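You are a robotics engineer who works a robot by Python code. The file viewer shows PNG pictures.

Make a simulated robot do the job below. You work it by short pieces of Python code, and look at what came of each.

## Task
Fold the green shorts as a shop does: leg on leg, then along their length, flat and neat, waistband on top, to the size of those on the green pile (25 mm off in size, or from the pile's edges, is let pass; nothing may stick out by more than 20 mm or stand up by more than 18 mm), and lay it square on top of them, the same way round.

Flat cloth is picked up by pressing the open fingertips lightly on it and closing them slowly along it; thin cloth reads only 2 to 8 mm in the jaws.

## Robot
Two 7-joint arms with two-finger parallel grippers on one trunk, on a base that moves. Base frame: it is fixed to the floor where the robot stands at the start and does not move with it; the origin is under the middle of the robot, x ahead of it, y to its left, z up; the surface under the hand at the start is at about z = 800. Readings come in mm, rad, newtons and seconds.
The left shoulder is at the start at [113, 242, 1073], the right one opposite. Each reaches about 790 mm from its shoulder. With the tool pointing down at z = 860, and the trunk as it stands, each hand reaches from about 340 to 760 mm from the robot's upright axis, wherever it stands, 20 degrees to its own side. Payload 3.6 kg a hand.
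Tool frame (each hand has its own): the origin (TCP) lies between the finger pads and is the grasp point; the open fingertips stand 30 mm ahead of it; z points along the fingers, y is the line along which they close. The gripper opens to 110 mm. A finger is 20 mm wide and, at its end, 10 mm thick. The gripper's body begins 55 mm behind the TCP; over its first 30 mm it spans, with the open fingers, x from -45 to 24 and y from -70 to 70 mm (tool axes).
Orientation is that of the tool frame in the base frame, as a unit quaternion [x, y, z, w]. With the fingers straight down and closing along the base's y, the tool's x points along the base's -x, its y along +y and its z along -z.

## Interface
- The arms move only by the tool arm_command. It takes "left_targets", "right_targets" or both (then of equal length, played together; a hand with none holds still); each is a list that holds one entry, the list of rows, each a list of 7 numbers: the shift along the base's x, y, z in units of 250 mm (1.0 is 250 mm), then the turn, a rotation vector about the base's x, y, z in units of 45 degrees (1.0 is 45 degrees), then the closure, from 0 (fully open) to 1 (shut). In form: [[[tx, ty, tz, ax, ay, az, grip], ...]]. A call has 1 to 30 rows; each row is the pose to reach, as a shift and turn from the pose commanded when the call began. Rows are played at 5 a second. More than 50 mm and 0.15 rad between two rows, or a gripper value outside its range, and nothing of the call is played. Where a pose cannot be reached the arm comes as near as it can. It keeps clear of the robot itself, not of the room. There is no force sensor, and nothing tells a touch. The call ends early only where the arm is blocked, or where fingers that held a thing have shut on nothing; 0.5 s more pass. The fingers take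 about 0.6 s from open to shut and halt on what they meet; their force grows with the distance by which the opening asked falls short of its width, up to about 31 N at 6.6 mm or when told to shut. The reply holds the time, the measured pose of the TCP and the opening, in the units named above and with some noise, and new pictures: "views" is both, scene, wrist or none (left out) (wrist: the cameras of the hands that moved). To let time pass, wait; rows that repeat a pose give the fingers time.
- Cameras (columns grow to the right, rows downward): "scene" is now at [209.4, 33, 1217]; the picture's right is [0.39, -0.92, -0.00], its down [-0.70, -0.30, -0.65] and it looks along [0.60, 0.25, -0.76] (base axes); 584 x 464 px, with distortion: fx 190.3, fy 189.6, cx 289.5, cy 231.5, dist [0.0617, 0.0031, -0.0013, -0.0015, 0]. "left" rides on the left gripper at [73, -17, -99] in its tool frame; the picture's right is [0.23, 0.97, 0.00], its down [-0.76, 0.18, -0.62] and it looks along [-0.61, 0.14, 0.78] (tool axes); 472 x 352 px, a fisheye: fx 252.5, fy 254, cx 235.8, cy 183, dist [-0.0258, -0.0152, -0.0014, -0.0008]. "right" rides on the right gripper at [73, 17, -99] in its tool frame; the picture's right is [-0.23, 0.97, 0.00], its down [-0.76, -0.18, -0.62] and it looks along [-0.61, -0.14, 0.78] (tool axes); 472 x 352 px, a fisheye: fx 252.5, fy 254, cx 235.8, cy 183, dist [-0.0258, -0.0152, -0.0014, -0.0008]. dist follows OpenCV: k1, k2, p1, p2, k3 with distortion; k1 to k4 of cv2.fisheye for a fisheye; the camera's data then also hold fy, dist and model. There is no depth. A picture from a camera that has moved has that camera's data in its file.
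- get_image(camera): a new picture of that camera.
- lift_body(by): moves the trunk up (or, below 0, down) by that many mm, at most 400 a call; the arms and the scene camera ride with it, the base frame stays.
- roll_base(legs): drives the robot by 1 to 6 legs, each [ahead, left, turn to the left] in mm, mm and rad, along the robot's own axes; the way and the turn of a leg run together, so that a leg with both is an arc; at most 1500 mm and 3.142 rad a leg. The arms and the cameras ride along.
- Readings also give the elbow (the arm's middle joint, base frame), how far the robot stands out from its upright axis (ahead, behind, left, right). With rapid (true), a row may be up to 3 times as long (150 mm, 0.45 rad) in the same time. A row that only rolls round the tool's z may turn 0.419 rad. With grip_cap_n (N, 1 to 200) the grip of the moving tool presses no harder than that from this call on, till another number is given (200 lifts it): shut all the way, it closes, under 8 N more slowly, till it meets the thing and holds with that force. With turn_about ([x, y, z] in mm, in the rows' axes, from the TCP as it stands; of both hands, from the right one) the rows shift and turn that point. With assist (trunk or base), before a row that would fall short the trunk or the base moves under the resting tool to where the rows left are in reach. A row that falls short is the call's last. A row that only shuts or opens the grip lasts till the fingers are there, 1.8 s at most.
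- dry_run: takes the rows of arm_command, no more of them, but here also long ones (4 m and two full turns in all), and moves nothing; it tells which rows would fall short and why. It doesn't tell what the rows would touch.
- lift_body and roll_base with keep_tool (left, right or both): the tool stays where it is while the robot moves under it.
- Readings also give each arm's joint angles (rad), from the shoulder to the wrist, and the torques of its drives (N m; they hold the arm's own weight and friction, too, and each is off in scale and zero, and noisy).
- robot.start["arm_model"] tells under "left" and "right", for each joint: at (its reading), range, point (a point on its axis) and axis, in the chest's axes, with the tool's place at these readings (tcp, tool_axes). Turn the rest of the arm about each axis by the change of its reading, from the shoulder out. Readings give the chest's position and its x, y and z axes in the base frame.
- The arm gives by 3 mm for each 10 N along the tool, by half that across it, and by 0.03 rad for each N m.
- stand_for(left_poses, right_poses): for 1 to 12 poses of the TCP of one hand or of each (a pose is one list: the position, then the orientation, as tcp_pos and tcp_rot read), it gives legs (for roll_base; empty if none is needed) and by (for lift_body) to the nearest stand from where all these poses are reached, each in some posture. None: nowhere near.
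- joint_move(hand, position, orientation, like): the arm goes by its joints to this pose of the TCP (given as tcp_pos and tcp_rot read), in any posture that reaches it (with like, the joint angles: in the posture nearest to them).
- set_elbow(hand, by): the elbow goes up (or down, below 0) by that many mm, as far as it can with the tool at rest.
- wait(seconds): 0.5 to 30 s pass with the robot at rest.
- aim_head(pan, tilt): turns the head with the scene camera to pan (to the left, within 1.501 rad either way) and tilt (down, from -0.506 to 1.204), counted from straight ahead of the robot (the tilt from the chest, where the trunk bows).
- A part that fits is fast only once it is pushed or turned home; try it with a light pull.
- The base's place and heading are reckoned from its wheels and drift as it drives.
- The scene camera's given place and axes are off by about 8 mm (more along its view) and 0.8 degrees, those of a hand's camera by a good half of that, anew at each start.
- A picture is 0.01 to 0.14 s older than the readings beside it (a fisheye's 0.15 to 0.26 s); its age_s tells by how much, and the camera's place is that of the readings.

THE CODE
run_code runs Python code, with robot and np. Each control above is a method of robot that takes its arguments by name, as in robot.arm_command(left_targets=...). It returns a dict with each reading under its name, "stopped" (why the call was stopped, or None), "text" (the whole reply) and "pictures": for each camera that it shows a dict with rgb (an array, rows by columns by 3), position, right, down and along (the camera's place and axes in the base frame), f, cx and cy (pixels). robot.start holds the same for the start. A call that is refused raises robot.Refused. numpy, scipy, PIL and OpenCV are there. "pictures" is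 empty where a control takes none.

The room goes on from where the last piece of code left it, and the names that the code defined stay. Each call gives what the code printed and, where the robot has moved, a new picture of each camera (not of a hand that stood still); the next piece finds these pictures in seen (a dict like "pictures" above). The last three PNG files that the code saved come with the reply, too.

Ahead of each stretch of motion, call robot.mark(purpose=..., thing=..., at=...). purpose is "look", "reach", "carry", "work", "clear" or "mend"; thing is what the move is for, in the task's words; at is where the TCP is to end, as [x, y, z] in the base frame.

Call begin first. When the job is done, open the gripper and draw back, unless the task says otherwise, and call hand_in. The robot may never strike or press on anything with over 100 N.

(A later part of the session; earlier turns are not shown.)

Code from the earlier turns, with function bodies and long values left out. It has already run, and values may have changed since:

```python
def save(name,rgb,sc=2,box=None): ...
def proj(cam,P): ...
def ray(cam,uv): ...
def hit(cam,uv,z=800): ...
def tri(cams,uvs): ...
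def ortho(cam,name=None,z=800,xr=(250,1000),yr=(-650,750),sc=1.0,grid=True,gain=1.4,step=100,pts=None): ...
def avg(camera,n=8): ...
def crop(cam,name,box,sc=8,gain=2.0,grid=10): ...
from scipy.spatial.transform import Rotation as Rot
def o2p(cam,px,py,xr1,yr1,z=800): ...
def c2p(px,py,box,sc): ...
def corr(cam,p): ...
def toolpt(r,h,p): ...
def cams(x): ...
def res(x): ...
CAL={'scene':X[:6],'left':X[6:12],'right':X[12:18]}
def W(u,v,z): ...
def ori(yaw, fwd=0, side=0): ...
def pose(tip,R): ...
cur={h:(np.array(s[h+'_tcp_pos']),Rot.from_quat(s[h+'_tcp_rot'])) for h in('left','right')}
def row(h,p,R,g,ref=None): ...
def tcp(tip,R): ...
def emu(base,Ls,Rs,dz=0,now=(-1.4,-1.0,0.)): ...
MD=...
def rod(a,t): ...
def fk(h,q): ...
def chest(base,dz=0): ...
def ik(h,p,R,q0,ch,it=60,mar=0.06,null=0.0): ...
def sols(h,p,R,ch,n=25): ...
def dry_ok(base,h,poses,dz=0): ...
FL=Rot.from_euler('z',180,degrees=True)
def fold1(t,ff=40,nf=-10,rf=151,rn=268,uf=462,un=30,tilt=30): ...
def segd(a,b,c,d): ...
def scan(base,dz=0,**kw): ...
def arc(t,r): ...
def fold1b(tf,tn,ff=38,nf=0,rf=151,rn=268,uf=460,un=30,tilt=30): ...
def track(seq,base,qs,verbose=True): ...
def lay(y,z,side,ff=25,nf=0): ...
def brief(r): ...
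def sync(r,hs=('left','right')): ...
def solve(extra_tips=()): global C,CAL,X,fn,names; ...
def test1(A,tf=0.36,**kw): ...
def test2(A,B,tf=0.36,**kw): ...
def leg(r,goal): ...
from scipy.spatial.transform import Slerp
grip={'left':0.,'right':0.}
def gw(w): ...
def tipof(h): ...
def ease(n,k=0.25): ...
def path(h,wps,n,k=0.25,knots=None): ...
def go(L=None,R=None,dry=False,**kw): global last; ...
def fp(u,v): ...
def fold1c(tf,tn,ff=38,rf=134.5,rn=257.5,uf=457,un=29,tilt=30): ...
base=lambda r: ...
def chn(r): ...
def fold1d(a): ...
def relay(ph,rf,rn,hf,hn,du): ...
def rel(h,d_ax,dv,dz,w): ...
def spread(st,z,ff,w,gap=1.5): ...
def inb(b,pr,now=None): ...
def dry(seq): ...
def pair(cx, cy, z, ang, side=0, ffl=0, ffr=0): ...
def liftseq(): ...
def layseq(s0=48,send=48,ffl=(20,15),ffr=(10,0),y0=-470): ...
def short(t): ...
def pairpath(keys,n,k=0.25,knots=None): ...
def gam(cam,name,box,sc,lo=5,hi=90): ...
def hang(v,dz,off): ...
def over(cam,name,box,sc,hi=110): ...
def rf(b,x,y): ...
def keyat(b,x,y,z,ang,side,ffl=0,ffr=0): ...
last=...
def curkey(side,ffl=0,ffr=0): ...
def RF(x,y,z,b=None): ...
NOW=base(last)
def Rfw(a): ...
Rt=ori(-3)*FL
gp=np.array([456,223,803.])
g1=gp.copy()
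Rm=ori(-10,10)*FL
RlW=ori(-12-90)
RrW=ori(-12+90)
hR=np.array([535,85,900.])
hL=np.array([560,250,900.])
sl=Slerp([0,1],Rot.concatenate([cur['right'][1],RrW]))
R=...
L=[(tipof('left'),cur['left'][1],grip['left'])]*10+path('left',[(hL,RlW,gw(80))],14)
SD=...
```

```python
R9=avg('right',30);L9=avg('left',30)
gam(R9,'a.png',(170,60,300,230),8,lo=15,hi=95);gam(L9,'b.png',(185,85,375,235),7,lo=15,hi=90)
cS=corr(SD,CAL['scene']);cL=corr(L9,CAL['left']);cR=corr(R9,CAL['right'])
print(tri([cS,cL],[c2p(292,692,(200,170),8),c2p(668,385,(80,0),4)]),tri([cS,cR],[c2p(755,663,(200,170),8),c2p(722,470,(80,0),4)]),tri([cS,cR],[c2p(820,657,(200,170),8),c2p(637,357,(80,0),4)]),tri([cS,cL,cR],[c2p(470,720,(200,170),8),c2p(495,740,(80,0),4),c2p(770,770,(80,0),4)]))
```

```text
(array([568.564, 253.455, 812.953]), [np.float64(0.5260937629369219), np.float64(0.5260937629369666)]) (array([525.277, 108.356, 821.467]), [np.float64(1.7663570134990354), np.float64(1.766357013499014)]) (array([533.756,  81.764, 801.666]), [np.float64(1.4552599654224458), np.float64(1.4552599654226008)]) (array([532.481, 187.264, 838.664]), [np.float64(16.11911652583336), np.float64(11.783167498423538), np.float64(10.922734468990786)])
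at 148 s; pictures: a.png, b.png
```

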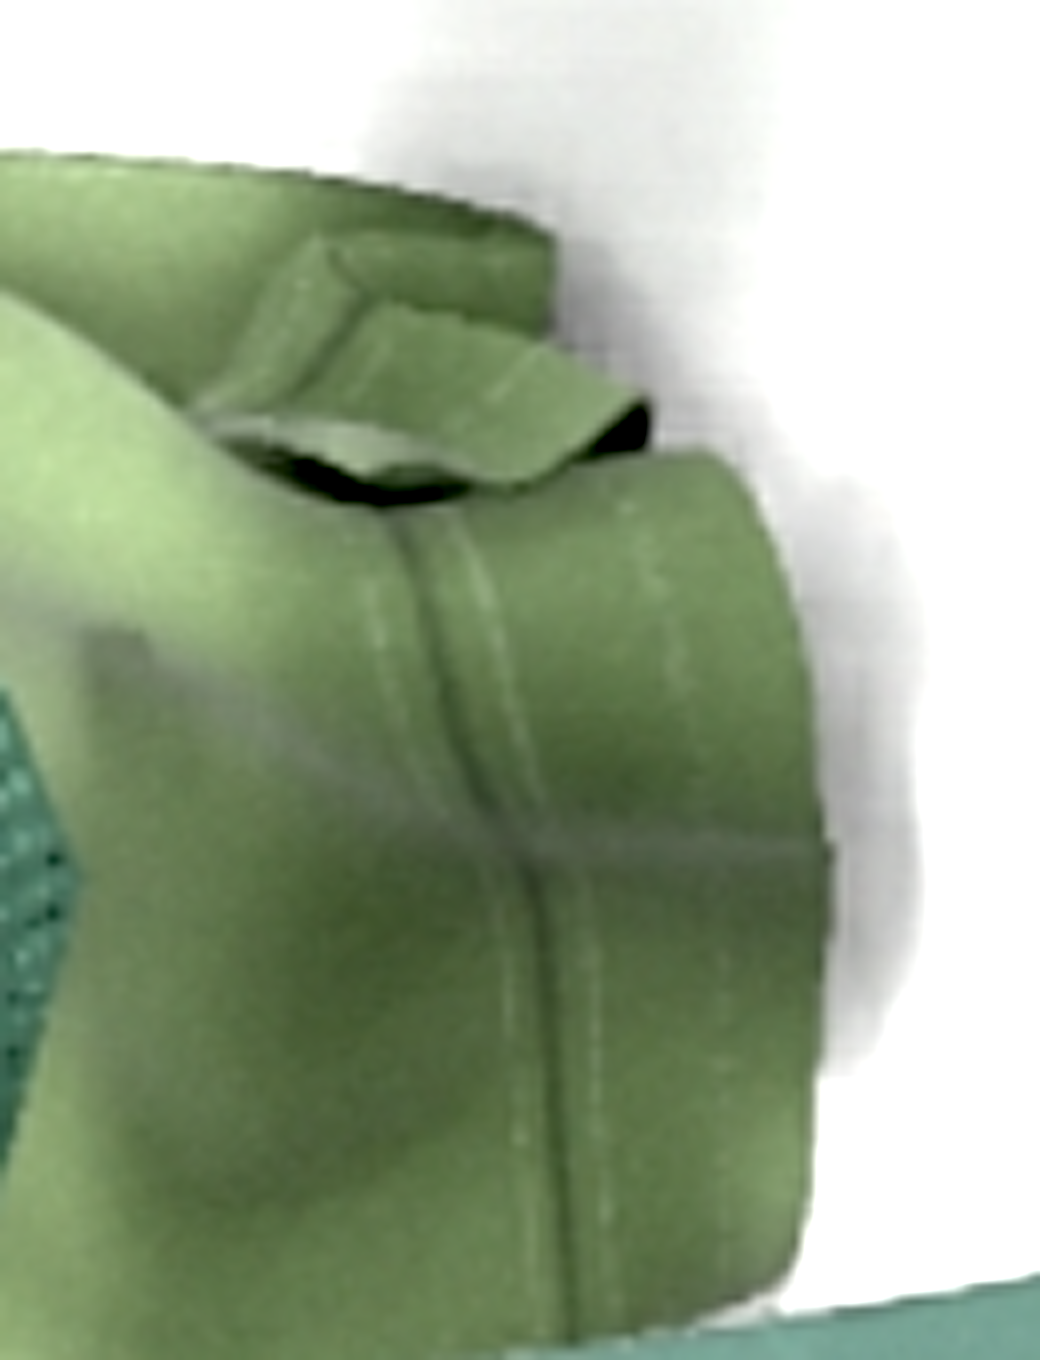

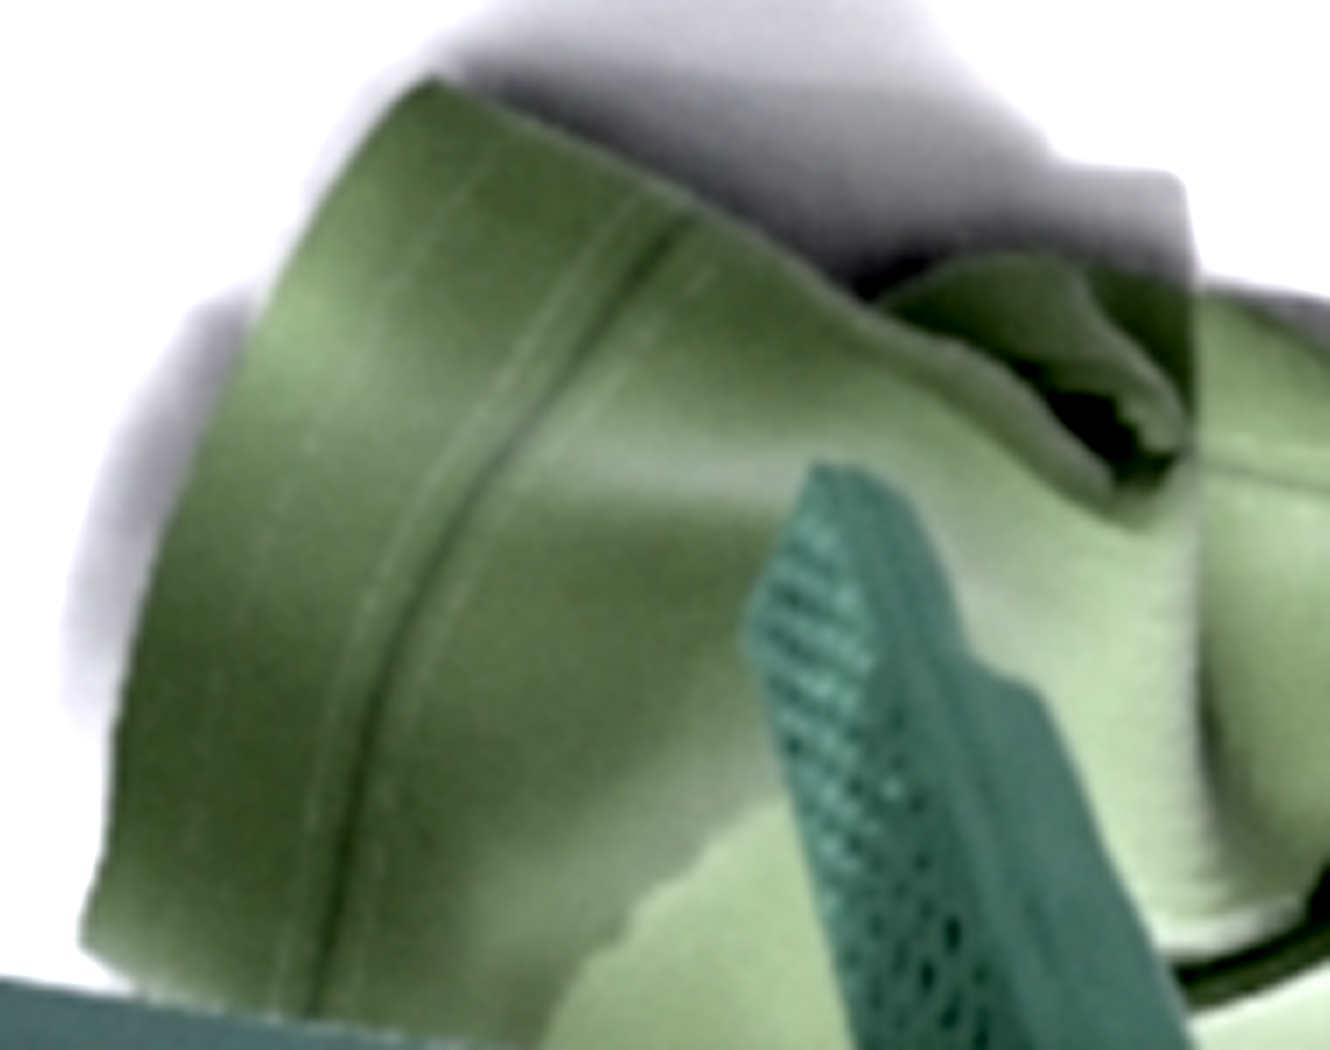

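```python
def dense(p,n=200):
    p=np.array(p,float);d=np.r_[0,np.cumsum(np.linalg.norm(np.diff(p,axis=0),axis=1))];t=np.linspace(0,d[-1],n);return np.c_[np.interp(t,d,p[:,0]),np.interp(t,d,p[:,1])]
def curve3d(c1,p1,c2,p2):
    q=dense(p2);out=[]
    for p in p1:
        b=min((tri([c1,c2],[p,x]) for x in q),key=lambda t:t[1][0]);out.append(np.r_[b[0],b[1][0]])
    return np.array(out)
eS=[c2p(x,y,(200,170),8) for x,y in[(292,692),(350,708),(420,720),(480,720),(540,708),(590,682),(630,665),(690,662),(755,663)]]
eR=[c2p(x,y,(170,60),8) for x,y in[(715,455),(760,520),(800,630),(822,760),(830,860),(822,1000),(812,1150),(795,1265),(750,1300)]]
eL=[c2p(x,y,(185,85),7) for x,y in[(435,75),(370,130),(290,250),(220,400),(160,560),(120,700),(105,840),(80,935)]]
print(curve3d(cR,eR,cS,eS).round(1));print(curve3d(cL,eL,cS,eS).round(1))
```

```text
[[526.1 108.  820.1   1.8]
 [522.3 111.9 829.2   0. ]
 [522.7 123.8 834.3   0. ]
 [526.  139.2 836.4   0.1]
 [530.4 155.4 832.5   0.1]
 [542.6 195.4 807.6   0. ]
 [554.  223.6 806.2   0.1]
 [563.8 242.7 809.6   0.1]
 [575.  253.3 804.    0. ]]
[[568.8 253.6 812.5   0.7]
 [560.2 250.6 823.8   0. ]
 [550.2 232.  819.3   0. ]
 [540.4 207.9 816.4   0.1]
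 [531.7 185.5 822.9   0.1]
 [526.4 169.1 834.5   0.1]
 [523.8 150.4 843.6   0. ]
 [518.3 129.9 843.3   0. ]]
at 148 s; pictures: none, as the robot has not moved
```

```python
import inspect
S=corr(avg('scene',8),CAL['scene']);Lc=corr(avg('left',8),CAL['left']);Rc=corr(avg('right',8),CAL['right'])
ortho(S,'o.png',z=810,xr=(250,1000),yr=(-550,650),sc=1.0,gain=1.8)
gam(Lc,'l.png',(0,0,472,352),2,5,160);gam(Rc,'r.png',(0,0,472,352),2,5,160)
print(tipof('left'),tipof('right'),grip)
```

```text
[560. 250. 900.] [535.  85. 900.] {'left': 0.2727272727272727, 'right': 0.2727272727272727}
at 148 s; pictures: o.png, l.png, r.png
```

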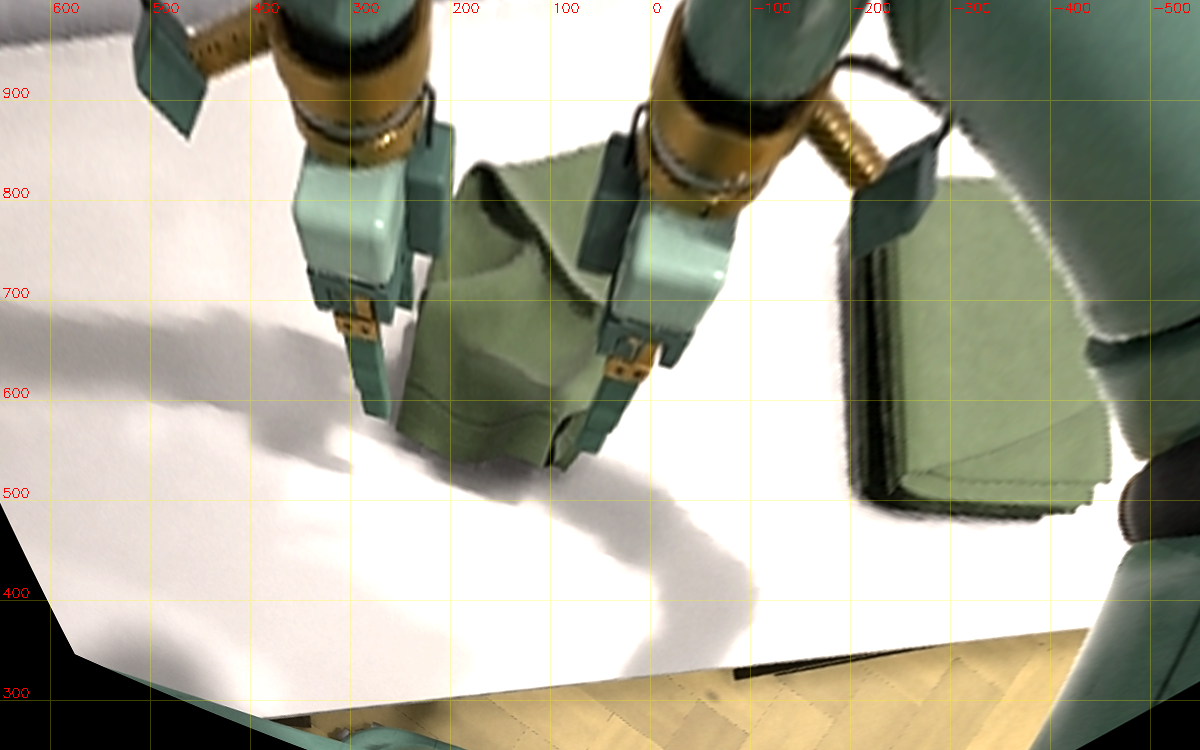

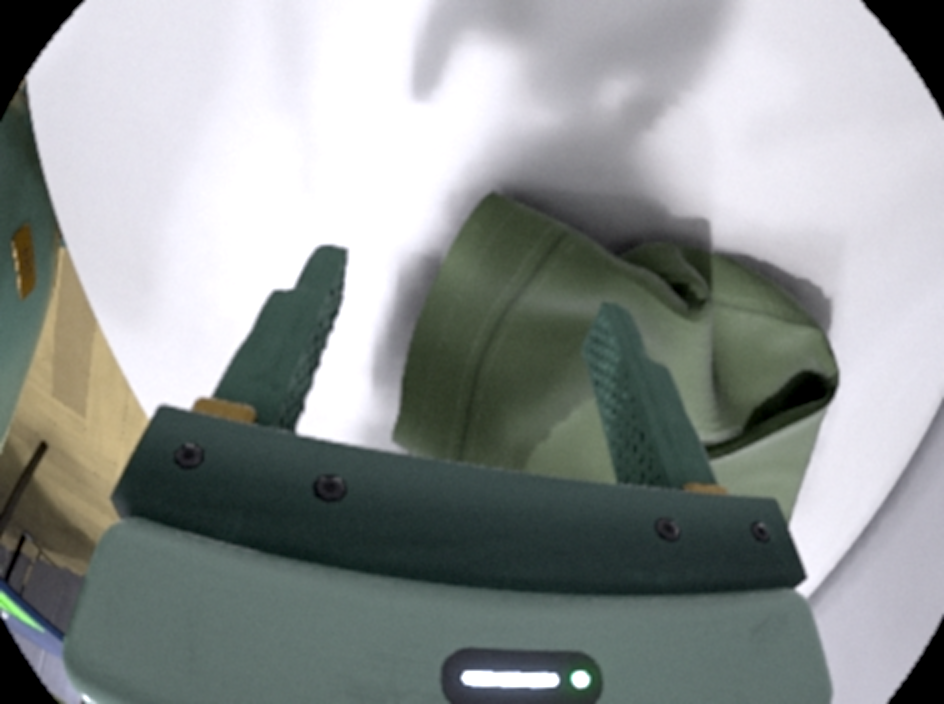

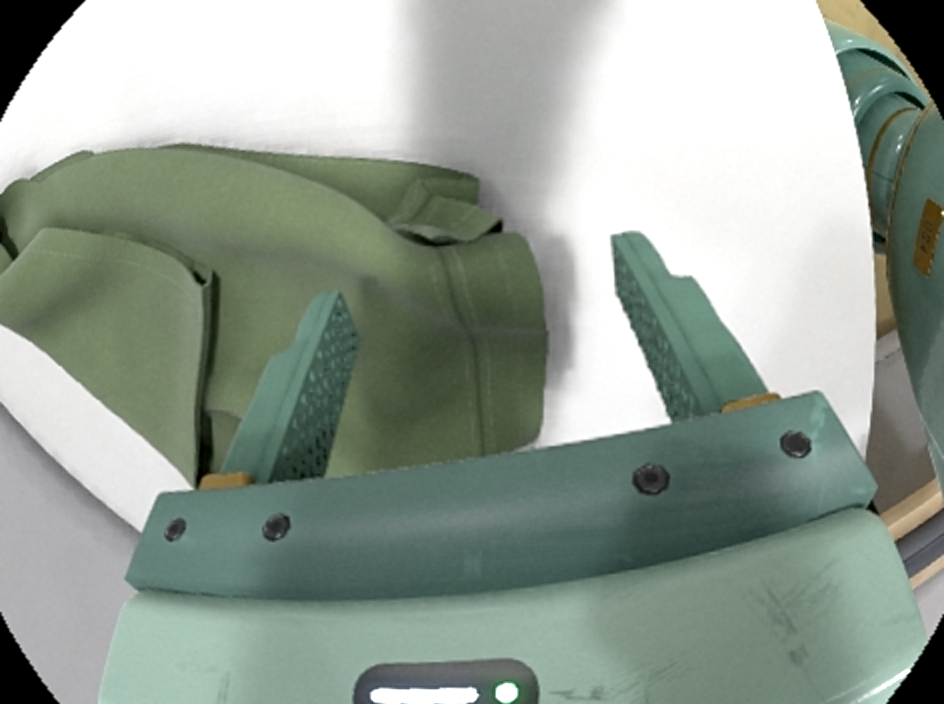

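```python
import time
brief(last)
print([k for k in last.keys()])
print(last['text'][:1500])
gam(S,'s.png',(150,120,400,300),4,5,170)
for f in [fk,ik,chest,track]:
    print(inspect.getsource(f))
```

```text
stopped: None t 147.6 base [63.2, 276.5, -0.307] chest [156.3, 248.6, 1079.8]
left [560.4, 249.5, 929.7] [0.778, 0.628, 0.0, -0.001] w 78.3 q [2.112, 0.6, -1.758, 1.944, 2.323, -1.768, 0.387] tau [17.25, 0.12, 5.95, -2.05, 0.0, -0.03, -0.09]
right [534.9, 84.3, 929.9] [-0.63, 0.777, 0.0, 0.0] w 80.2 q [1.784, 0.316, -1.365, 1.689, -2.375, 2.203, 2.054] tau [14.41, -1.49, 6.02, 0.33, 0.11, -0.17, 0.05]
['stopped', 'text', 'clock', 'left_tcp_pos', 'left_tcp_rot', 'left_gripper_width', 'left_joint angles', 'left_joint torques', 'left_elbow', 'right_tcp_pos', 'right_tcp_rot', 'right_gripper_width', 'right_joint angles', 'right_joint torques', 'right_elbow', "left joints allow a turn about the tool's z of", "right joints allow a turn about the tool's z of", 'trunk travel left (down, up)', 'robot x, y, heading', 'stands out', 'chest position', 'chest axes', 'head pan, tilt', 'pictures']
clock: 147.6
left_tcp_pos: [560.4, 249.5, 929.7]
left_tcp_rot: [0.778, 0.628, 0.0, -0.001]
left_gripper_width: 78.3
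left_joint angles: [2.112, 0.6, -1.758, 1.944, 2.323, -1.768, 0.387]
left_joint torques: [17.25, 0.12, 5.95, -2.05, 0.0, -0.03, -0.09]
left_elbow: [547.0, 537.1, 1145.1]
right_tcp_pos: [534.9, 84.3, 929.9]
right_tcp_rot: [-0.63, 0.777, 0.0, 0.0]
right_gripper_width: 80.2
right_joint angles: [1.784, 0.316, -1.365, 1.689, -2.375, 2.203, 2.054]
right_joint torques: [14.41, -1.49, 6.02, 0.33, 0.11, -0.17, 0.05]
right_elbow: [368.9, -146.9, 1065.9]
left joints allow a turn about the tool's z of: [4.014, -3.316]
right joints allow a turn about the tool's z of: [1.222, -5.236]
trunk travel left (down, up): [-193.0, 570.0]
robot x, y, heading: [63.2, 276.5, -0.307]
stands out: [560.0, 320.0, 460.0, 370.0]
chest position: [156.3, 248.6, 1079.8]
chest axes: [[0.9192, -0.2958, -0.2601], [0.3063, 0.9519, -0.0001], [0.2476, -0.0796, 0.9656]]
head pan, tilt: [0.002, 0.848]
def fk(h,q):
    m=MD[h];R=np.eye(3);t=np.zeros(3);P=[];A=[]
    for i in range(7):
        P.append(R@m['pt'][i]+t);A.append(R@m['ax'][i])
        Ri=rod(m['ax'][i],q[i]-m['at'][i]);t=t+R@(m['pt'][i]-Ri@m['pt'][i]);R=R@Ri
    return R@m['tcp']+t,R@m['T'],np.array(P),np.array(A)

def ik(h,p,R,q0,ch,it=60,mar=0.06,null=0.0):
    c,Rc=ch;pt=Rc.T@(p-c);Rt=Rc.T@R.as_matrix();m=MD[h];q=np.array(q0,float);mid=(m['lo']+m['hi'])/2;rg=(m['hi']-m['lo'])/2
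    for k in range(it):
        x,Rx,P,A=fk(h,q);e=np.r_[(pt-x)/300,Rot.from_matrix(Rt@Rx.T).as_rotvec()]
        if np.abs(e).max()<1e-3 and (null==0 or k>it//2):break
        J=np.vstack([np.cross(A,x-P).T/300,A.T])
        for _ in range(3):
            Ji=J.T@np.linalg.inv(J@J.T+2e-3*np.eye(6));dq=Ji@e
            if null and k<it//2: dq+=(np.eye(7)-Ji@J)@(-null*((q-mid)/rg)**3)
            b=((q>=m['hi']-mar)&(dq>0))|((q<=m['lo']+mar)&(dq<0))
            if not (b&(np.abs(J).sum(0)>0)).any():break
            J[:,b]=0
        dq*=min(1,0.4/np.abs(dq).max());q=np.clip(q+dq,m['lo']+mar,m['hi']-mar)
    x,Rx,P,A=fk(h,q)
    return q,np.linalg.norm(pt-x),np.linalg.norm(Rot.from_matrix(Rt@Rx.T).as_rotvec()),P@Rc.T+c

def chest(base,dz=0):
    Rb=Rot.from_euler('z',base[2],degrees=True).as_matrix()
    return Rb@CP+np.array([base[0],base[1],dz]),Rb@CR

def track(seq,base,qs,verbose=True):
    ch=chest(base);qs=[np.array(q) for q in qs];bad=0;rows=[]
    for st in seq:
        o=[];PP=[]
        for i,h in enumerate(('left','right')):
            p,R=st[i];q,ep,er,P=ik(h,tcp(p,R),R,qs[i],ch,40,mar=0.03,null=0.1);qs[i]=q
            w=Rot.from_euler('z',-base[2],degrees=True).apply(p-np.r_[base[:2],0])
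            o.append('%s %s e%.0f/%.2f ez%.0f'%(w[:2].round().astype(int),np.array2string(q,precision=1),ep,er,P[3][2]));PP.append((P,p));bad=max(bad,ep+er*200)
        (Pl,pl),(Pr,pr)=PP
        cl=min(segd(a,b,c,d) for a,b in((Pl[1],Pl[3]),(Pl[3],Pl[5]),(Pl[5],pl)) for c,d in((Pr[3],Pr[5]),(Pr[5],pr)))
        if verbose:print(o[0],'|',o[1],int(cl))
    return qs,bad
at 148 s; pictures: s.png
```

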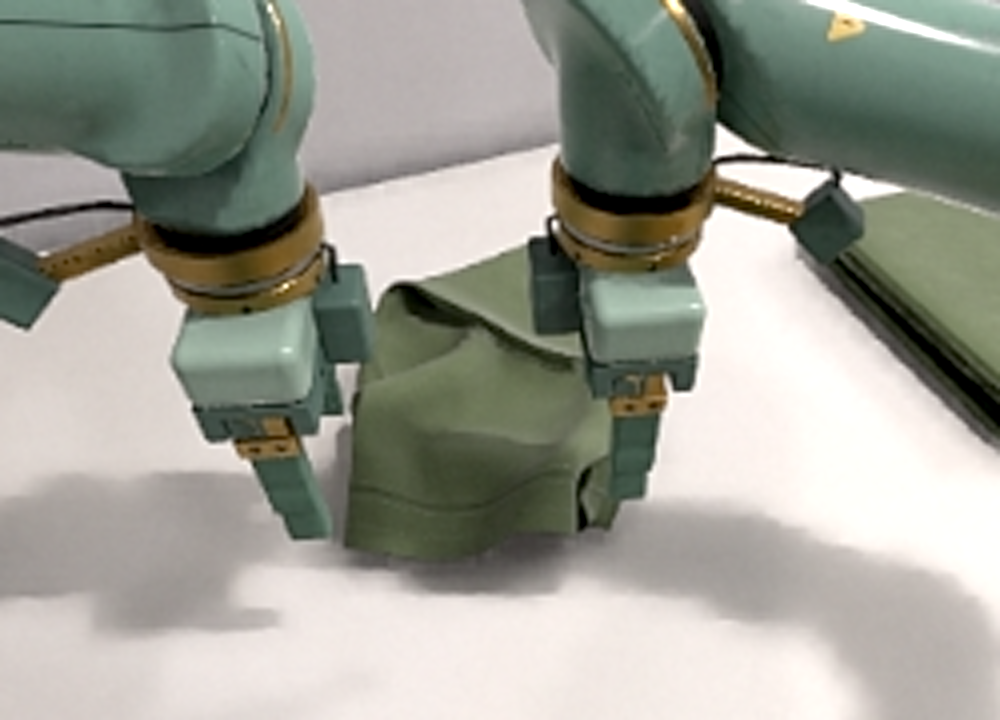

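```python
RZ90=Rot.from_euler('z',90,degrees=True)
def Lflat(yaw,t,side=0): return ori(yaw,t,side)*RZ90     # closing in the vertical plane, camera to the left
def Rflat(yaw,t,side=0): return ori(yaw,t,side)*RZ90.inv() # camera to the right
def Rtop(yaw,t,side=0): return ori(yaw,t,side)*FL
print((Lflat(-12,0)*cur['left'][1].inv()).magnitude(),(Rflat(-12,0)*cur['right'][1].inv()).magnitude())
Lp=path('left',[((515,190,897),Lflat(-11,32),gw(64)),((508,133,848),Lflat(-10,60),gw(56))],14)
Rp=path('right',[((525,15,905),ori(-12,20)*Rot.from_euler('z',-135,degrees=True),gw(60)),((505,-25,885),Rtop(-5,45),gw(44))],14)
go(Lp,Rp,dry=True)
Lg=Lp+[((555,124.5,842),Lflat(-10,60),gw(56)),((547,126,828),Lflat(-10,60),1),((545,160,900),Lflat(-10,60),1),((535,300,920),Lflat(-5,60),1),((520,440,900),Lflat(0,60),1)]
go(Lg,Rp+[Rp[-1]]*4+[((550,92,808),Rtop(0,45),gw(44))],dry=True)
qs=[last['left_joint angles'],last['right_joint angles']]
_=track([[(np.array(a[0],float),a[1]),(np.array(b[0],float),b[1])] for a,b in zip(Lg,Rp+[Rp[-1]]*4+[((550,92,808),Rtop(0,45),gw(44))])],NOW,qs)
print(MD['left']['lo'],MD['left']['hi'],MD['right']['lo'],MD['right']['hi'])
```

```text
2.2204460492503126e-16 3.3422138886441676e-16
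left max step 16 mm 0.097 rad
right max step 13 mm 0.172 rad
left hand would fall short: row 14 (row 14: the arm would meet the robot's body; short by 5.0 mm and 0.017 rad; the last pose is in reach with the trunk moved by 50.0 mm; with assist the robot looks for a place from which the rows are in reach)
left max step 140 mm 0.097 rad
right max step 146 mm 0.172 rad
left hand would fall short: row 14, 18, 19 (row 14: the arm would meet the robot's body; short by 5.0 mm and 0.017 rad; the last pose is in reach with the trunk moved by 150.0 mm; with assist the robot looks for a place from which the rows are in reach)
right hand would fall short: row 19 (row 19: joint 5 at its end (1 is at the shoulder); short by 131.0 mm and 0.07 rad; another posture of the arm reaches the last pose; with assist the robot looks for a place from which the rows are in reach)
[479 121] [ 2.   0.6 -1.6  2.   2.3 -1.9  0.5] e0/0.00 ez1124 | [509 -44] [ 2.   0.3 -1.6  1.7 -2.1  1.9  2.2] e0/0.00 ez1113 166
[475 113] [ 2.   0.6 -1.6  2.   2.2 -1.9  0.6] e0/0.00 ez1120 | [511 -52] [ 2.1  0.4 -1.7  1.7 -2.   1.8  2.1] e0/0.00 ez1135 166
[470 102] [ 2.   0.6 -1.6  2.1  2.2 -1.9  0.7] e0/0.00 ez1123 | [513 -64] [ 2.1  0.4 -1.7  1.8 -2.   1.8  2.1] e0/0.00 ez1146 167
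[464  89] [ 2.   0.5 -1.6  2.2  2.1 -1.9  0.8] e0/0.00 ez1130 | [515 -77] [ 2.1  0.4 -1.7  1.9 -2.   1.7  2. ] e0/0.00 ez1150 171
[459  77] [ 2.1  0.5 -1.7  2.2  2.  -1.9  0.9] e0/0.00 ez1138 | [517 -89] [ 2.1  0.5 -1.8  1.9 -2.1  1.7  1.9] e0/0.00 ez1151 175
[457  65] [ 2.1  0.4 -1.7  2.3  1.9 -1.9  1. ] e0/0.00 ez1146 | [ 519 -100] [ 2.1  0.6 -1.8  2.  -2.2  1.7  1.8] e0/0.00 ez1148 176
[457  54] [ 2.1  0.3 -1.8  2.3  1.8 -1.9  1.1] e0/0.00 ez1155 | [ 519 -110] [ 2.1  0.6 -1.8  2.1 -2.2  1.6  1.7] e0/0.00 ez1143 175
[458  44] [ 2.1  0.2 -1.8  2.3  1.8 -2.   1.3] e0/0.00 ez1160 | [ 519 -119] [ 2.1  0.6 -1.8  2.2 -2.3  1.6  1.6] e0/0.00 ez1142 173
[459  34] [ 2.2  0.2 -1.9  2.3  1.7 -2.   1.4] e0/0.00 ez1162 | [ 519 -127] [ 2.1  0.7 -1.8  2.2 -2.4  1.6  1.5] e0/0.00 ez1137 172
[461  24] [ 2.1  0.1 -1.9  2.3  1.7 -2.1  1.5] e0/0.00 ez1160 | [ 518 -135] [ 2.1  0.7 -1.8  2.3 -2.6  1.6  1.4] e0/0.00 ez1128 170
[463  14] [ 2.1 -0.  -2.   2.2  1.7 -2.1  1.6] e0/0.00 ez1153 | [ 516 -143] [ 2.   0.8 -1.8  2.4 -2.7  1.6  1.3] e0/0.00 ez1114 167
[465   6] [ 2.1 -0.1 -2.1  2.2  1.7 -2.2  1.7] e0/0.00 ez1144 | [ 515 -149] [ 2.   0.9 -1.8  2.4 -2.8  1.6  1.1] e0/0.00 ez1095 165
[467   0] [ 2.1 -0.2 -2.1  2.2  1.7 -2.3  1.8] e0/0.00 ez1136 | [ 513 -152] [ 2.1  0.9 -2.   2.5 -2.8  1.4  1.2] e0/0.00 ez1129 163
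[467  -2] [ 2.1 -0.2 -2.1  2.2  1.7 -2.3  1.8] e0/0.00 ez1132 | [ 512 -154] [ 2.4  0.7 -2.4  2.5 -2.8  1.2  1.5] e0/0.00 ez1195 162
[515   4] [ 1.9  0.  -2.   2.1  1.4 -2.3  1.6] e0/0.00 ez1076 | [ 512 -154] [ 2.4  0.7 -2.4  2.5 -2.8  1.2  1.5] e0/0.00 ez1195 158
[507   3] [ 1.8  0.  -2.   2.1  1.4 -2.4  1.6] e0/0.00 ez1053 | [ 512 -154] [ 2.4  0.7 -2.4  2.5 -2.8  1.2  1.5] e0/0.00 ez1195 161
[494  35] [ 2.1  0.1 -2.   2.3  1.6 -2.3  1.7] e0/0.00 ez1152 | [ 512 -154] [ 2.4  0.7 -2.4  2.5 -2.8  1.2  1.5] e0/0.00 ez1195 189
[443 165] [ 2.3  0.2 -2.2  2.5  1.7 -2.2  1.8] e47/0.08 ez1207 | [ 512 -154] [ 2.4  0.7 -2.4  2.5 -2.8  1.2  1.5] e0/0.00 ez1195 274
[386 294] [ 2.1  0.5 -2.5  2.5  1.4 -2.5  2. ] e123/0.18 ez1115 | [520 -29] [ 2.4 -0.1 -2.5  2.2 -2.8  1.   2.2] e6/0.04 ez1229 250
[-1.152 -0.401 -2.566  0.035 -2.862 -2.862 -3.002] [2.967 2.566 2.566 2.513 2.862 2.862 3.002] [-1.152 -0.401 -2.566  0.035 -2.862 -2.862 -3.002] [2.967 2.566 2.566 2.513 2.862 2.862 3.002]
at 148 s; pictures: scene
```

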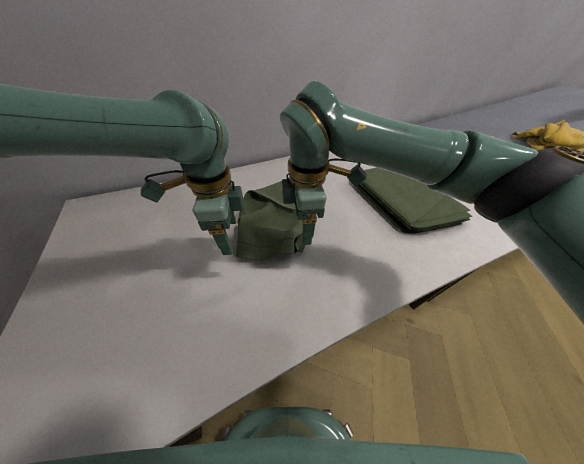

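```python
TH=6.84
EX=np.array([np.cos(np.radians(TH)),np.sin(np.radians(TH)),0]);EY=np.array([-EX[1],EX[0],0])
E0=np.array([252+ (642-200)*164/1367,200,0.])   # point on the table's front edge
def T(a,b,z): return E0+a*EX+b*EY+np.array([0,0,z])   # a: depth from the edge, b: to the left
def toT(p): d=np.asarray(p,float)-E0; return np.array([d[...,:2]@EX[:2],d[...,:2]@EY[:2],d[...,2]]).T
print(E0,toT([555,124.5,842]),toT([550,92,808]),toT([63.2,276.5,0]))
def interp(keys,n=4):
    out=[]
    for a,b in zip(keys[:-1],keys[1:]):
        for t in np.linspace(0,1,n+1)[1:]:
            out.append([(np.array(a[i][0],float)*(1-t)+np.array(b[i][0],float)*t,Slerp([0,1],Rot.concatenate([a[i][1],b[i][1]]))(t)) for i in range(2)])
    return out
def ride(b,pr,now=None):
    now=now or NOW
    Rd=Rot.from_euler('z',b[2]-now[2],degrees=True);return (Rd.apply(pr[0]-np.r_[now[:2],0])+np.r_[b[:2],0],Rd*pr[1])
def seqA(b,Rr=Rtop,a_hang=480):
    st=[ride(b,(tipof(h),cur[h][1])) for h in('left','right')]
    rp=((505,-25,885),Rr(0,45))
    K=[st,[((508,133,848),Lflat(-5,58)),rp],[((547,126,828),Lflat(-5,58)),rp],[((535,300,920),Lflat(0,60)),rp],[((520,400,900),Lflat(3,60)),((550,92,808),Rr(3,45))],
       [(T(a_hang-100,172,1100),Lflat(TH,70)),(T(a_hang-100,-172,1100),Rr(TH,65))],
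       [(T(a_hang,172,1290),Lflat(TH,90)),(T(a_hang,-172,1290),Rr(TH,90))],
       [(T(300,172,1100),Lflat(TH,70)),(T(300,-172,1100),Rr(TH,70))],
       [(T(150,172,950),Lflat(TH,45)),(T(150,-172,950),Rr(TH,45))],
       [(T(0,172,810),Lflat(TH,20)),(T(0,-172,810),Rr(TH,20))]]
    return interp(K,2)
for a in(-340,-400):
    b=tuple(T(a,0,0)[:2])+(TH,);print('stand',np.round(b))
    _=track(seqA(b),b,qs)
```

```text
[305.027 200.      0.   ] [ 239.202 -104.734  842.   ] [ 230.367 -136.407  808.   ] [-230.995  104.756    0.   ]
stand [-33. 160.   7.]
[508  17] [ 1.9  0.3 -1.7  2.1  1.7 -1.8  0.7] e0/0.00 ez1103 | [ 510 -144] [ 2.1  0.6 -1.8  2.1 -2.4  1.9  1.8] e0/0.00 ez1145 139
[534 -91] [ 1.6  0.  -1.7  1.9  1.  -2.   0.8] e0/0.00 ez997 | [ 512 -247] [ 2.6  0.8 -2.5  2.5 -2.8  1.3  1.6] e4/0.01 ez1202 162
[552 -96] [ 1.5  0.1 -1.6  1.8  0.8 -1.9  0.6] e0/0.00 ez955 | [ 512 -247] [ 2.6  0.8 -2.5  2.5 -2.8  1.3  1.6] e4/0.01 ez1202 159
[ 571 -102] [ 1.3  0.  -1.5  1.7  0.7 -1.9  0.4] e0/0.00 ez928 | [ 512 -247] [ 2.6  0.8 -2.5  2.5 -2.8  1.3  1.6] e4/0.01 ez1202 157
[576 -15] [ 1.3  0.3 -1.4  2.   0.8 -2.   0.4] e0/0.00 ez926 | [ 512 -247] [ 2.6  0.8 -2.5  2.5 -2.8  1.3  1.6] e4/0.01 ez1202 239
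[580  72] [ 1.3  0.5 -1.2  2.2  0.9 -2.   0.4] e0/0.00 ez948 | [ 512 -247] [ 2.6  0.8 -2.5  2.5 -2.8  1.3  1.6] e4/0.01 ez1202 324
[579 122] [ 1.3  0.7 -1.2  2.3  0.9 -1.9  0.3] e0/0.00 ez949 | [ 541 -192] [ 2.4  0.5 -2.5  2.3 -2.8  1.3  1.9] e3/0.01 ez1214 314
[577 173] [ 1.2  0.8 -1.1  2.4  0.8 -1.8  0.2] e0/0.00 ez953 | [ 570 -136] [ 2.3  0.3 -2.5  2.1 -2.8  1.2  2. ] e0/0.00 ez1189 309
[649 172] [ 1.5  0.7 -1.1  2.1  1.  -1.8  0.1] e0/0.00 ez994 | [ 645 -154] [ 2.3  0.6 -2.1  2.  -2.8  1.4  1.4] e0/0.00 ez1177 327
[720 172] [ 1.7  0.6 -1.   1.8  1.  -1.7 -0.1] e0/0.00 ez1041 | [ 720 -172] [ 2.3  0.7 -1.8  1.8 -2.7  1.3  1. ] e0/0.00 ez1183 343
[770 172] [ 1.8  0.5 -0.9  1.5  0.8 -1.5 -0.3] e0/0.00 ez1074 | [ 770 -172] [ 2.3  0.6 -1.7  1.5 -2.7  1.2  0.9] e0/0.00 ez1187 344
[820 172] [ 1.9  0.3 -0.9  1.1  0.6 -1.1 -0.5] e0/0.00 ez1119 | [ 820 -172] [ 2.3  0.4 -1.6  1.1 -2.8  0.9  0.9] e0/0.00 ez1199 344
[730 172] [ 1.7  0.5 -0.8  1.7  0.9 -1.7 -0.2] e0/0.00 ez1055 | [ 730 -172] [ 2.3  0.7 -1.7  1.7 -2.8  1.3  1. ] e0/0.00 ez1199 344
[640 172] [ 1.6  0.7 -0.9  2.1  1.1 -2.   0.1] e0/0.00 ez1029 | [ 640 -172] [ 2.4  0.8 -1.9  2.1 -2.8  1.5  1.2] e0/0.00 ez1205 344
[565 172] [ 1.7  0.8 -1.2  2.4  1.5 -2.1  0.5] e0/0.00 ez1057 | [ 565 -172] [ 2.3  0.8 -1.8  2.4 -2.8  1.7  1.1] e0/0.00 ez1171 344
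[490 172] [ 1.8  0.8 -1.4  2.5  1.7 -2.1  0.7] e13/0.02 ez1081 | [ 490 -172] [ 2.2  0.8 -1.8  2.5 -2.7  1.8  1.2] e14/0.02 ez1154 332
[415 172] [ 1.9  0.8 -1.6  2.5  1.7 -2.   0.8] e42/0.08 ez1087 | [ 415 -172] [ 2.1  0.7 -1.9  2.5 -2.5  1.7  1.3] e42/0.08 ez1138 300
[340 172] [ 1.8  0.7 -1.9  2.5  1.7 -1.8  0.9] e57/0.11 ez1061 | [ 340 -172] [ 2.   0.7 -2.   2.5 -2.5  1.7  1.4] e58/0.11 ez1097 275
stand [-92. 152.   7.]
[538  17] [ 1.9  0.3 -1.7  2.   1.6 -1.8  0.6] e0/0.00 ez1091 | [ 540 -144] [ 2.1  0.5 -1.8  2.  -2.4  1.8  1.7] e0/0.00 ez1142 139
[594 -91] [ 1.5  0.1 -1.6  1.7  0.8 -1.8  0.5] e0/0.00 ez982 | [ 572 -247] [ 2.1  1.  -2.1  2.3 -2.8  1.5  1.2] e0/0.00 ez1121 162
[612 -96] [ 1.4  0.1 -1.5  1.6  0.7 -1.7  0.4] e0/0.00 ez949 | [ 572 -247] [ 2.1  1.  -2.1  2.3 -2.8  1.5  1.2] e0/0.00 ez1121 159
[ 631 -102] [ 1.3  0.  -1.4  1.5  0.6 -1.6  0.2] e0/0.00 ez930 | [ 572 -247] [ 2.1  1.  -2.1  2.3 -2.8  1.5  1.2] e0/0.00 ez1121 157
[636 -15] [ 1.3  0.2 -1.3  1.8  0.7 -1.8  0.2] e0/0.00 ez930 | [ 572 -247] [ 2.1  1.  -2.1  2.3 -2.8  1.5  1.2] e0/0.00 ez1121 239
[640  72] [ 1.3  0.5 -1.2  2.   0.8 -1.8  0.1] e0/0.00 ez948 | [ 572 -247] [ 2.1  1.  -2.1  2.3 -2.8  1.5  1.2] e0/0.00 ez1121 325
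[639 122] [ 1.3  0.6 -1.1  2.1  0.8 -1.7  0.1] e0/0.00 ez946 | [ 601 -192] [ 2.2  0.7 -2.2  2.1 -2.8  1.4  1.5] e0/0.00 ez1140 316
[637 173] [ 1.2  0.8 -1.1  2.1  0.8 -1.6  0. ] e0/0.00 ez947 | [ 630 -136] [ 2.   0.5 -2.2  1.9 -2.8  1.3  1.5] e0/0.00 ez1116 309
[709 172] [ 1.4  0.6 -1.   1.9  0.9 -1.6 -0.1] e0/0.00 ez988 | [ 705 -154] [ 2.1  0.6 -1.9  1.8 -2.7  1.3  1.2] e0/0.00 ez1141 327
[780 172] [ 1.7  0.5 -1.   1.5  0.9 -1.5 -0.3] e0/0.00 ez1039 | [ 780 -172] [ 2.2  0.5 -1.7  1.5 -2.6  1.2  0.9] e0/0.00 ez1169 343
[830 172] [ 1.8  0.3 -0.9  1.2  0.7 -1.2 -0.5] e0/0.00 ez1083 | [ 830 -172] [ 2.2  0.4 -1.7  1.2 -2.6  1.   0.8] e0/0.00 ez1182 344
[880 172] [ 2.   0.1 -0.9  0.6  0.6 -0.8 -0.8] e0/0.00 ez1154 | [ 880 -172] [ 2.2  0.2 -1.7  0.6 -2.5  0.6  0.8] e0/0.00 ez1195 344
[790 172] [ 1.7  0.4 -0.8  1.4  0.7 -1.4 -0.4] e0/0.00 ez1060 | [ 790 -172] [ 2.3  0.5 -1.7  1.4 -2.8  1.1  1. ] e0/0.00 ez1186 344
[700 172] [ 1.5  0.5 -0.8  1.9  1.  -1.8 -0.1] e0/0.00 ez1012 | [ 700 -172] [ 2.3  0.7 -1.8  1.9 -2.8  1.4  1.1] e0/0.00 ez1176 344
[625 172] [ 1.6  0.7 -1.   2.1  1.3 -2.1  0.2] e0/0.00 ez1019 | [ 625 -172] [ 2.2  0.8 -1.8  2.1 -2.8  1.6  1. ] e0/0.00 ez1156 344
[550 172] [ 1.7  0.8 -1.2  2.3  1.5 -2.1  0.5] e0/0.00 ez1040 | [ 550 -172] [ 2.1  0.8 -1.8  2.3 -2.7  1.7  1.1] e0/0.00 ez1137 344
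[475 172] [ 1.7  0.9 -1.5  2.5  1.6 -2.   0.7] e0/0.00 ez1045 | [ 475 -172] [ 2.   0.9 -1.8  2.5 -2.7  1.7  1.2] e0/0.00 ez1113 344
[400 172] [ 1.6  0.8 -1.6  2.5  1.6 -2.   0.7] e17/0.03 ez1024 | [ 400 -172] [ 1.9  0.8 -1.9  2.5 -2.6  1.7  1.2] e17/0.03 ez1079 329
at 148 s; pictures: none, as the robot has not moved
```

```python
def seqA(b,Rr=Rtop,a_hang=470,tend=10):
    st=[ride(b,(tipof(h),cur[h][1])) for h in('left','right')]
    rp=((480,-5,885),Rr(3,40))
    K=[st,[((500,131,850),Lflat(-5,58)),rp],[((547,126,828),Lflat(-5,58)),rp],[((535,300,920),Lflat(0,60)),rp],[((520,400,900),Lflat(3,60)),((550,92,808),Rr(3,40))],
       [(T(a_hang-130,172,1100),Lflat(TH,70)),(T(a_hang-130,-172,1100),Rr(TH,65))],
       [(T(a_hang,172,1280),Lflat(TH,88)),(T(a_hang,-172,1280),Rr(TH,88))],
       [(T(300,172,1100),Lflat(TH,65)),(T(300,-172,1100),Rr(TH,65))],
       [(T(130,172,950),Lflat(TH,38)),(T(130,-172,950),Rr(TH,38))],
       [(T(0,172,815),Lflat(TH,tend)),(T(-15,-172,810),Rr(TH,tend))]]
    return interp(K,2)
def emu(b,seq): return dry([[inb(b,q[0]),inb(b,q[1])] for q in seq])
for a,te in((-400,10),(-400,20),(-420,20)):
    b=tuple(T(a,0,0)[:2])+(TH,);print('stand',np.round(b),te)
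    print(emu(b,seqA(b,tend=te)))
```

```text
stand [-92. 152.   7.] 10
every row is in reach
stand [-92. 152.   7.] 20
left hand would fall short: row 18 (row 18: joint 4 at its end (1 is at the shoulder); short by 57.0 mm and 0.105 rad; the last pose is in reach with the trunk moved by 50.0 mm; with assist the robot looks for a place from which the rows are in reach)
right hand would fall short: row 18 (row 18: joint 4 at its end (1 is at the shoulder); short by 85.0 mm and 0.14 rad; the last pose is in reach with the trunk moved by 50.0 mm; with assist the robot looks for a place from which the rows are in reach)
stand [-112.  150.    7.] 20
right hand would fall short: row 18 (row 18: joint 4 at its end (1 is at the shoulder); short by 32.0 mm and 0.052 rad; the last pose is in reach with the trunk moved by 50.0 mm; with assist the robot looks for a place from which the rows are in reach)
at 148 s; pictures: scene
```

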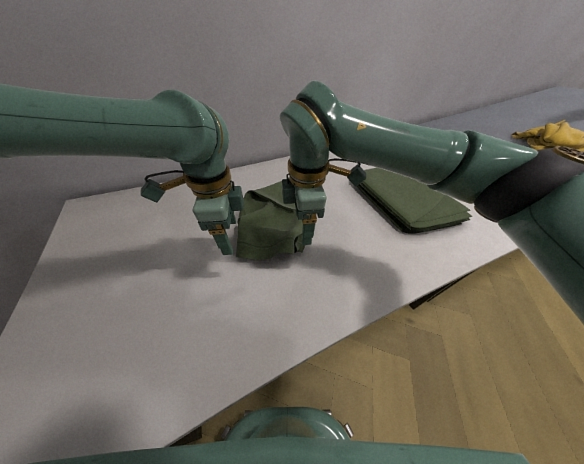

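```python
D1=tuple(T(-400,0,0)[:2])+(TH,)
robot.mark(purpose='mend',thing='green shorts: stand back to take the waistband corners and open them out again',at=[372,333,930])
r=robot.roll_base(legs=leg(last,D1));last=r;sync(r);NOW=base(r);brief(r);print(NOW,tipof('left'),tipof('right'))
S=corr(avg('scene',8),CAL['scene'])
ortho(S,'o.png',z=805,xr=(200,1050),yr=(-550,750),sc=1.0,gain=1.6)
```

```text
stopped: None t 149.6 base [-88.3, 156.1, 0.129] chest [7.4, 169.4, 1079.9]
left [372.2, 342.9, 930.4] [0.622, 0.783, 0.0, -0.001] w 78.3 q [2.114, 0.6, -1.758, 1.946, 2.325, -1.768, 0.387] tau [17.16, -0.82, 5.87, -2.0, -0.05, -0.05, -0.03]
right [419.9, 182.8, 930.4] [0.785, -0.619, 0.001, -0.001] w 80.2 q [1.784, 0.316, -1.365, 1.689, -2.375, 2.203, 2.054] tau [14.29, -1.27, 6.34, -0.45, 0.09, -0.14, 0.05]
(-88.3, 156.1, np.float64(7.39115555718762)) [372.153 342.937 900.4  ] [419.984 182.81  900.4  ]
at 150 s; pictures: scene, right, left, o.png
```

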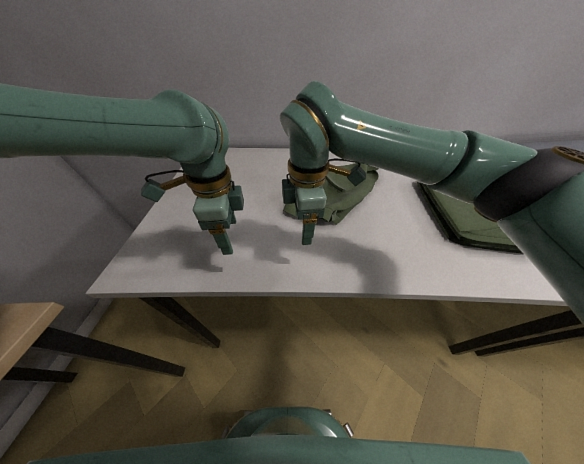

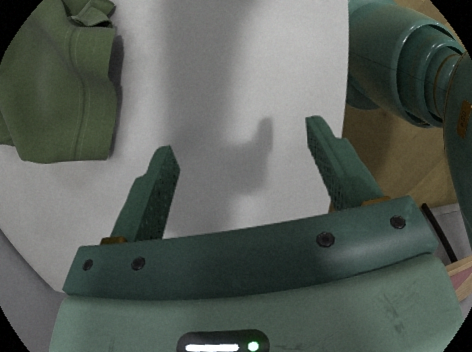

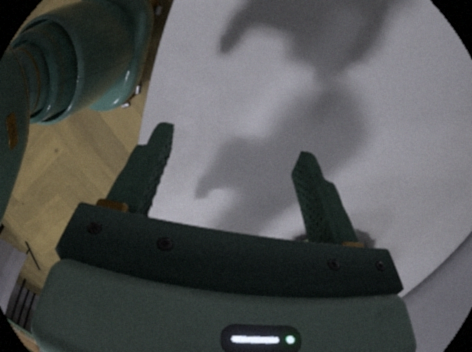

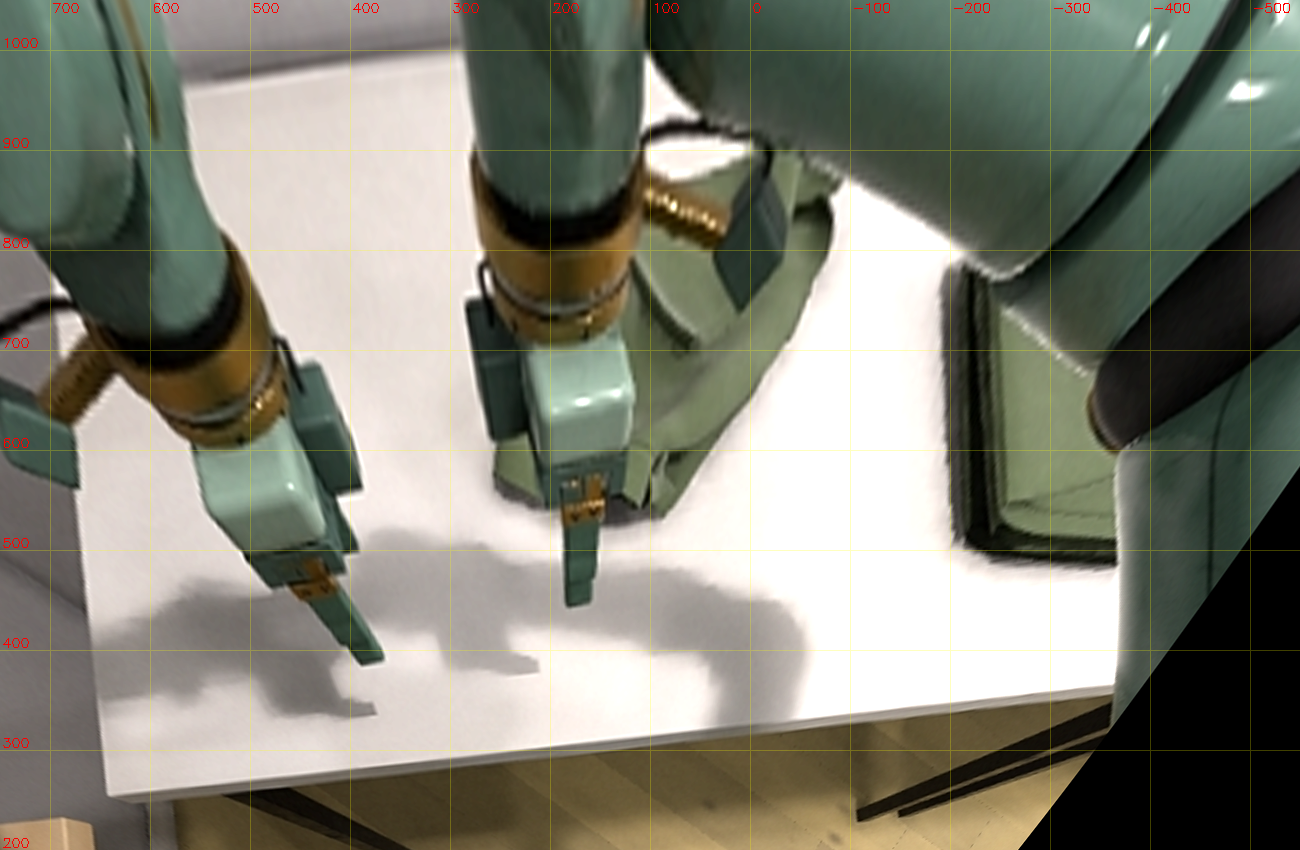

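```python
Rc0=corr(avg('right',8),CAL['right'])
Lp=path('left',[((440,230,890),Lflat(2,30),gw(66)),((497,136,852),Lflat(-5,58),gw(56))],14)
Rp=path('right',[((450,70,900),ori(8,18)*Rot.from_euler('z',-135,degrees=True),gw(60)),((485,-10,885),Rtop(0,40),gw(44))],14)
if go(Lp,Rp,dry=True):
    robot.mark(purpose='reach',thing='green shorts: upper waistband corner',at=tcp(*Lp[-1][:2]).round().tolist())
    r=go(Lp,Rp)
```

```text
left max step 22 mm 0.097 rad
right max step 21 mm 0.133 rad
every row is in reach
left err [-0.2 -0.1  0. ] rot err [-0.005  0.002  0.002] w 57.2 tau [17.96, 0.7, 6.06, 0.03, -0.89, -0.63, -0.09]
right err [ 0.8 -0.1  0.3] rot err [-0.003  0.007 -0.003] w 43.1 tau [10.0, -2.32, 5.74, -0.43, -0.52, -0.28, 0.03]
stopped: None t 152.8 chest [8.1, 169.7, 1079.9]
at 153 s; pictures: scene, right, left
```

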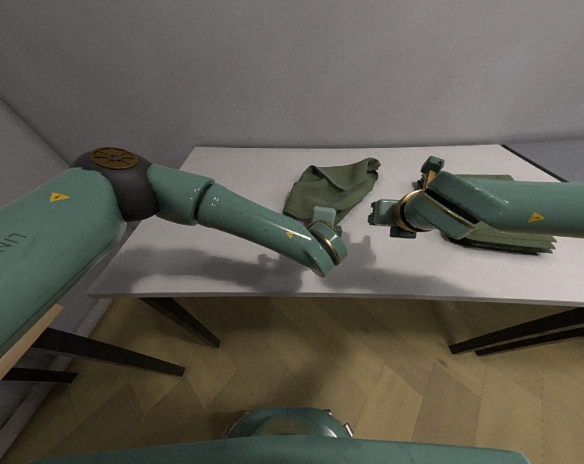

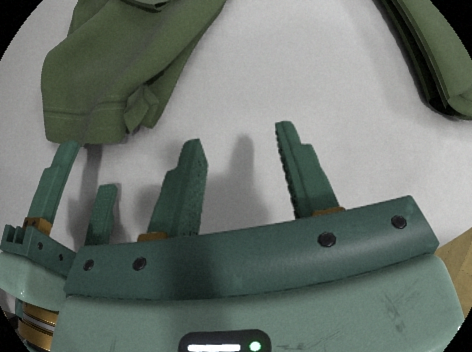

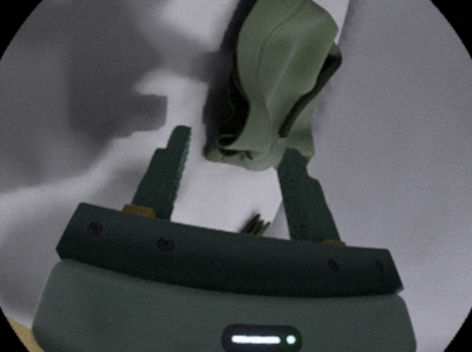

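```python
Lc=corr(avg('left',16),CAL['left']);Rc=corr(avg('right',10),CAL['right']);S=corr(avg('scene',8),CAL['scene'])
gam(Lc,'l.png',(160,20,330,190),6,3,95);gam(Rc,'r.png',(30,60,200,200),6,5,130);gam(Rc0,'r0.png',(40,0,170,170),6,5,130)
print(Lc['position'],Rc['position'],Rc0['position'])
```

```text
[383.431 221.369 906.027] [ 459.544  -24.42  1032.047] [ 422.98   107.903 1030.169]
at 153 s; pictures: l.png, r.png, r0.png
```

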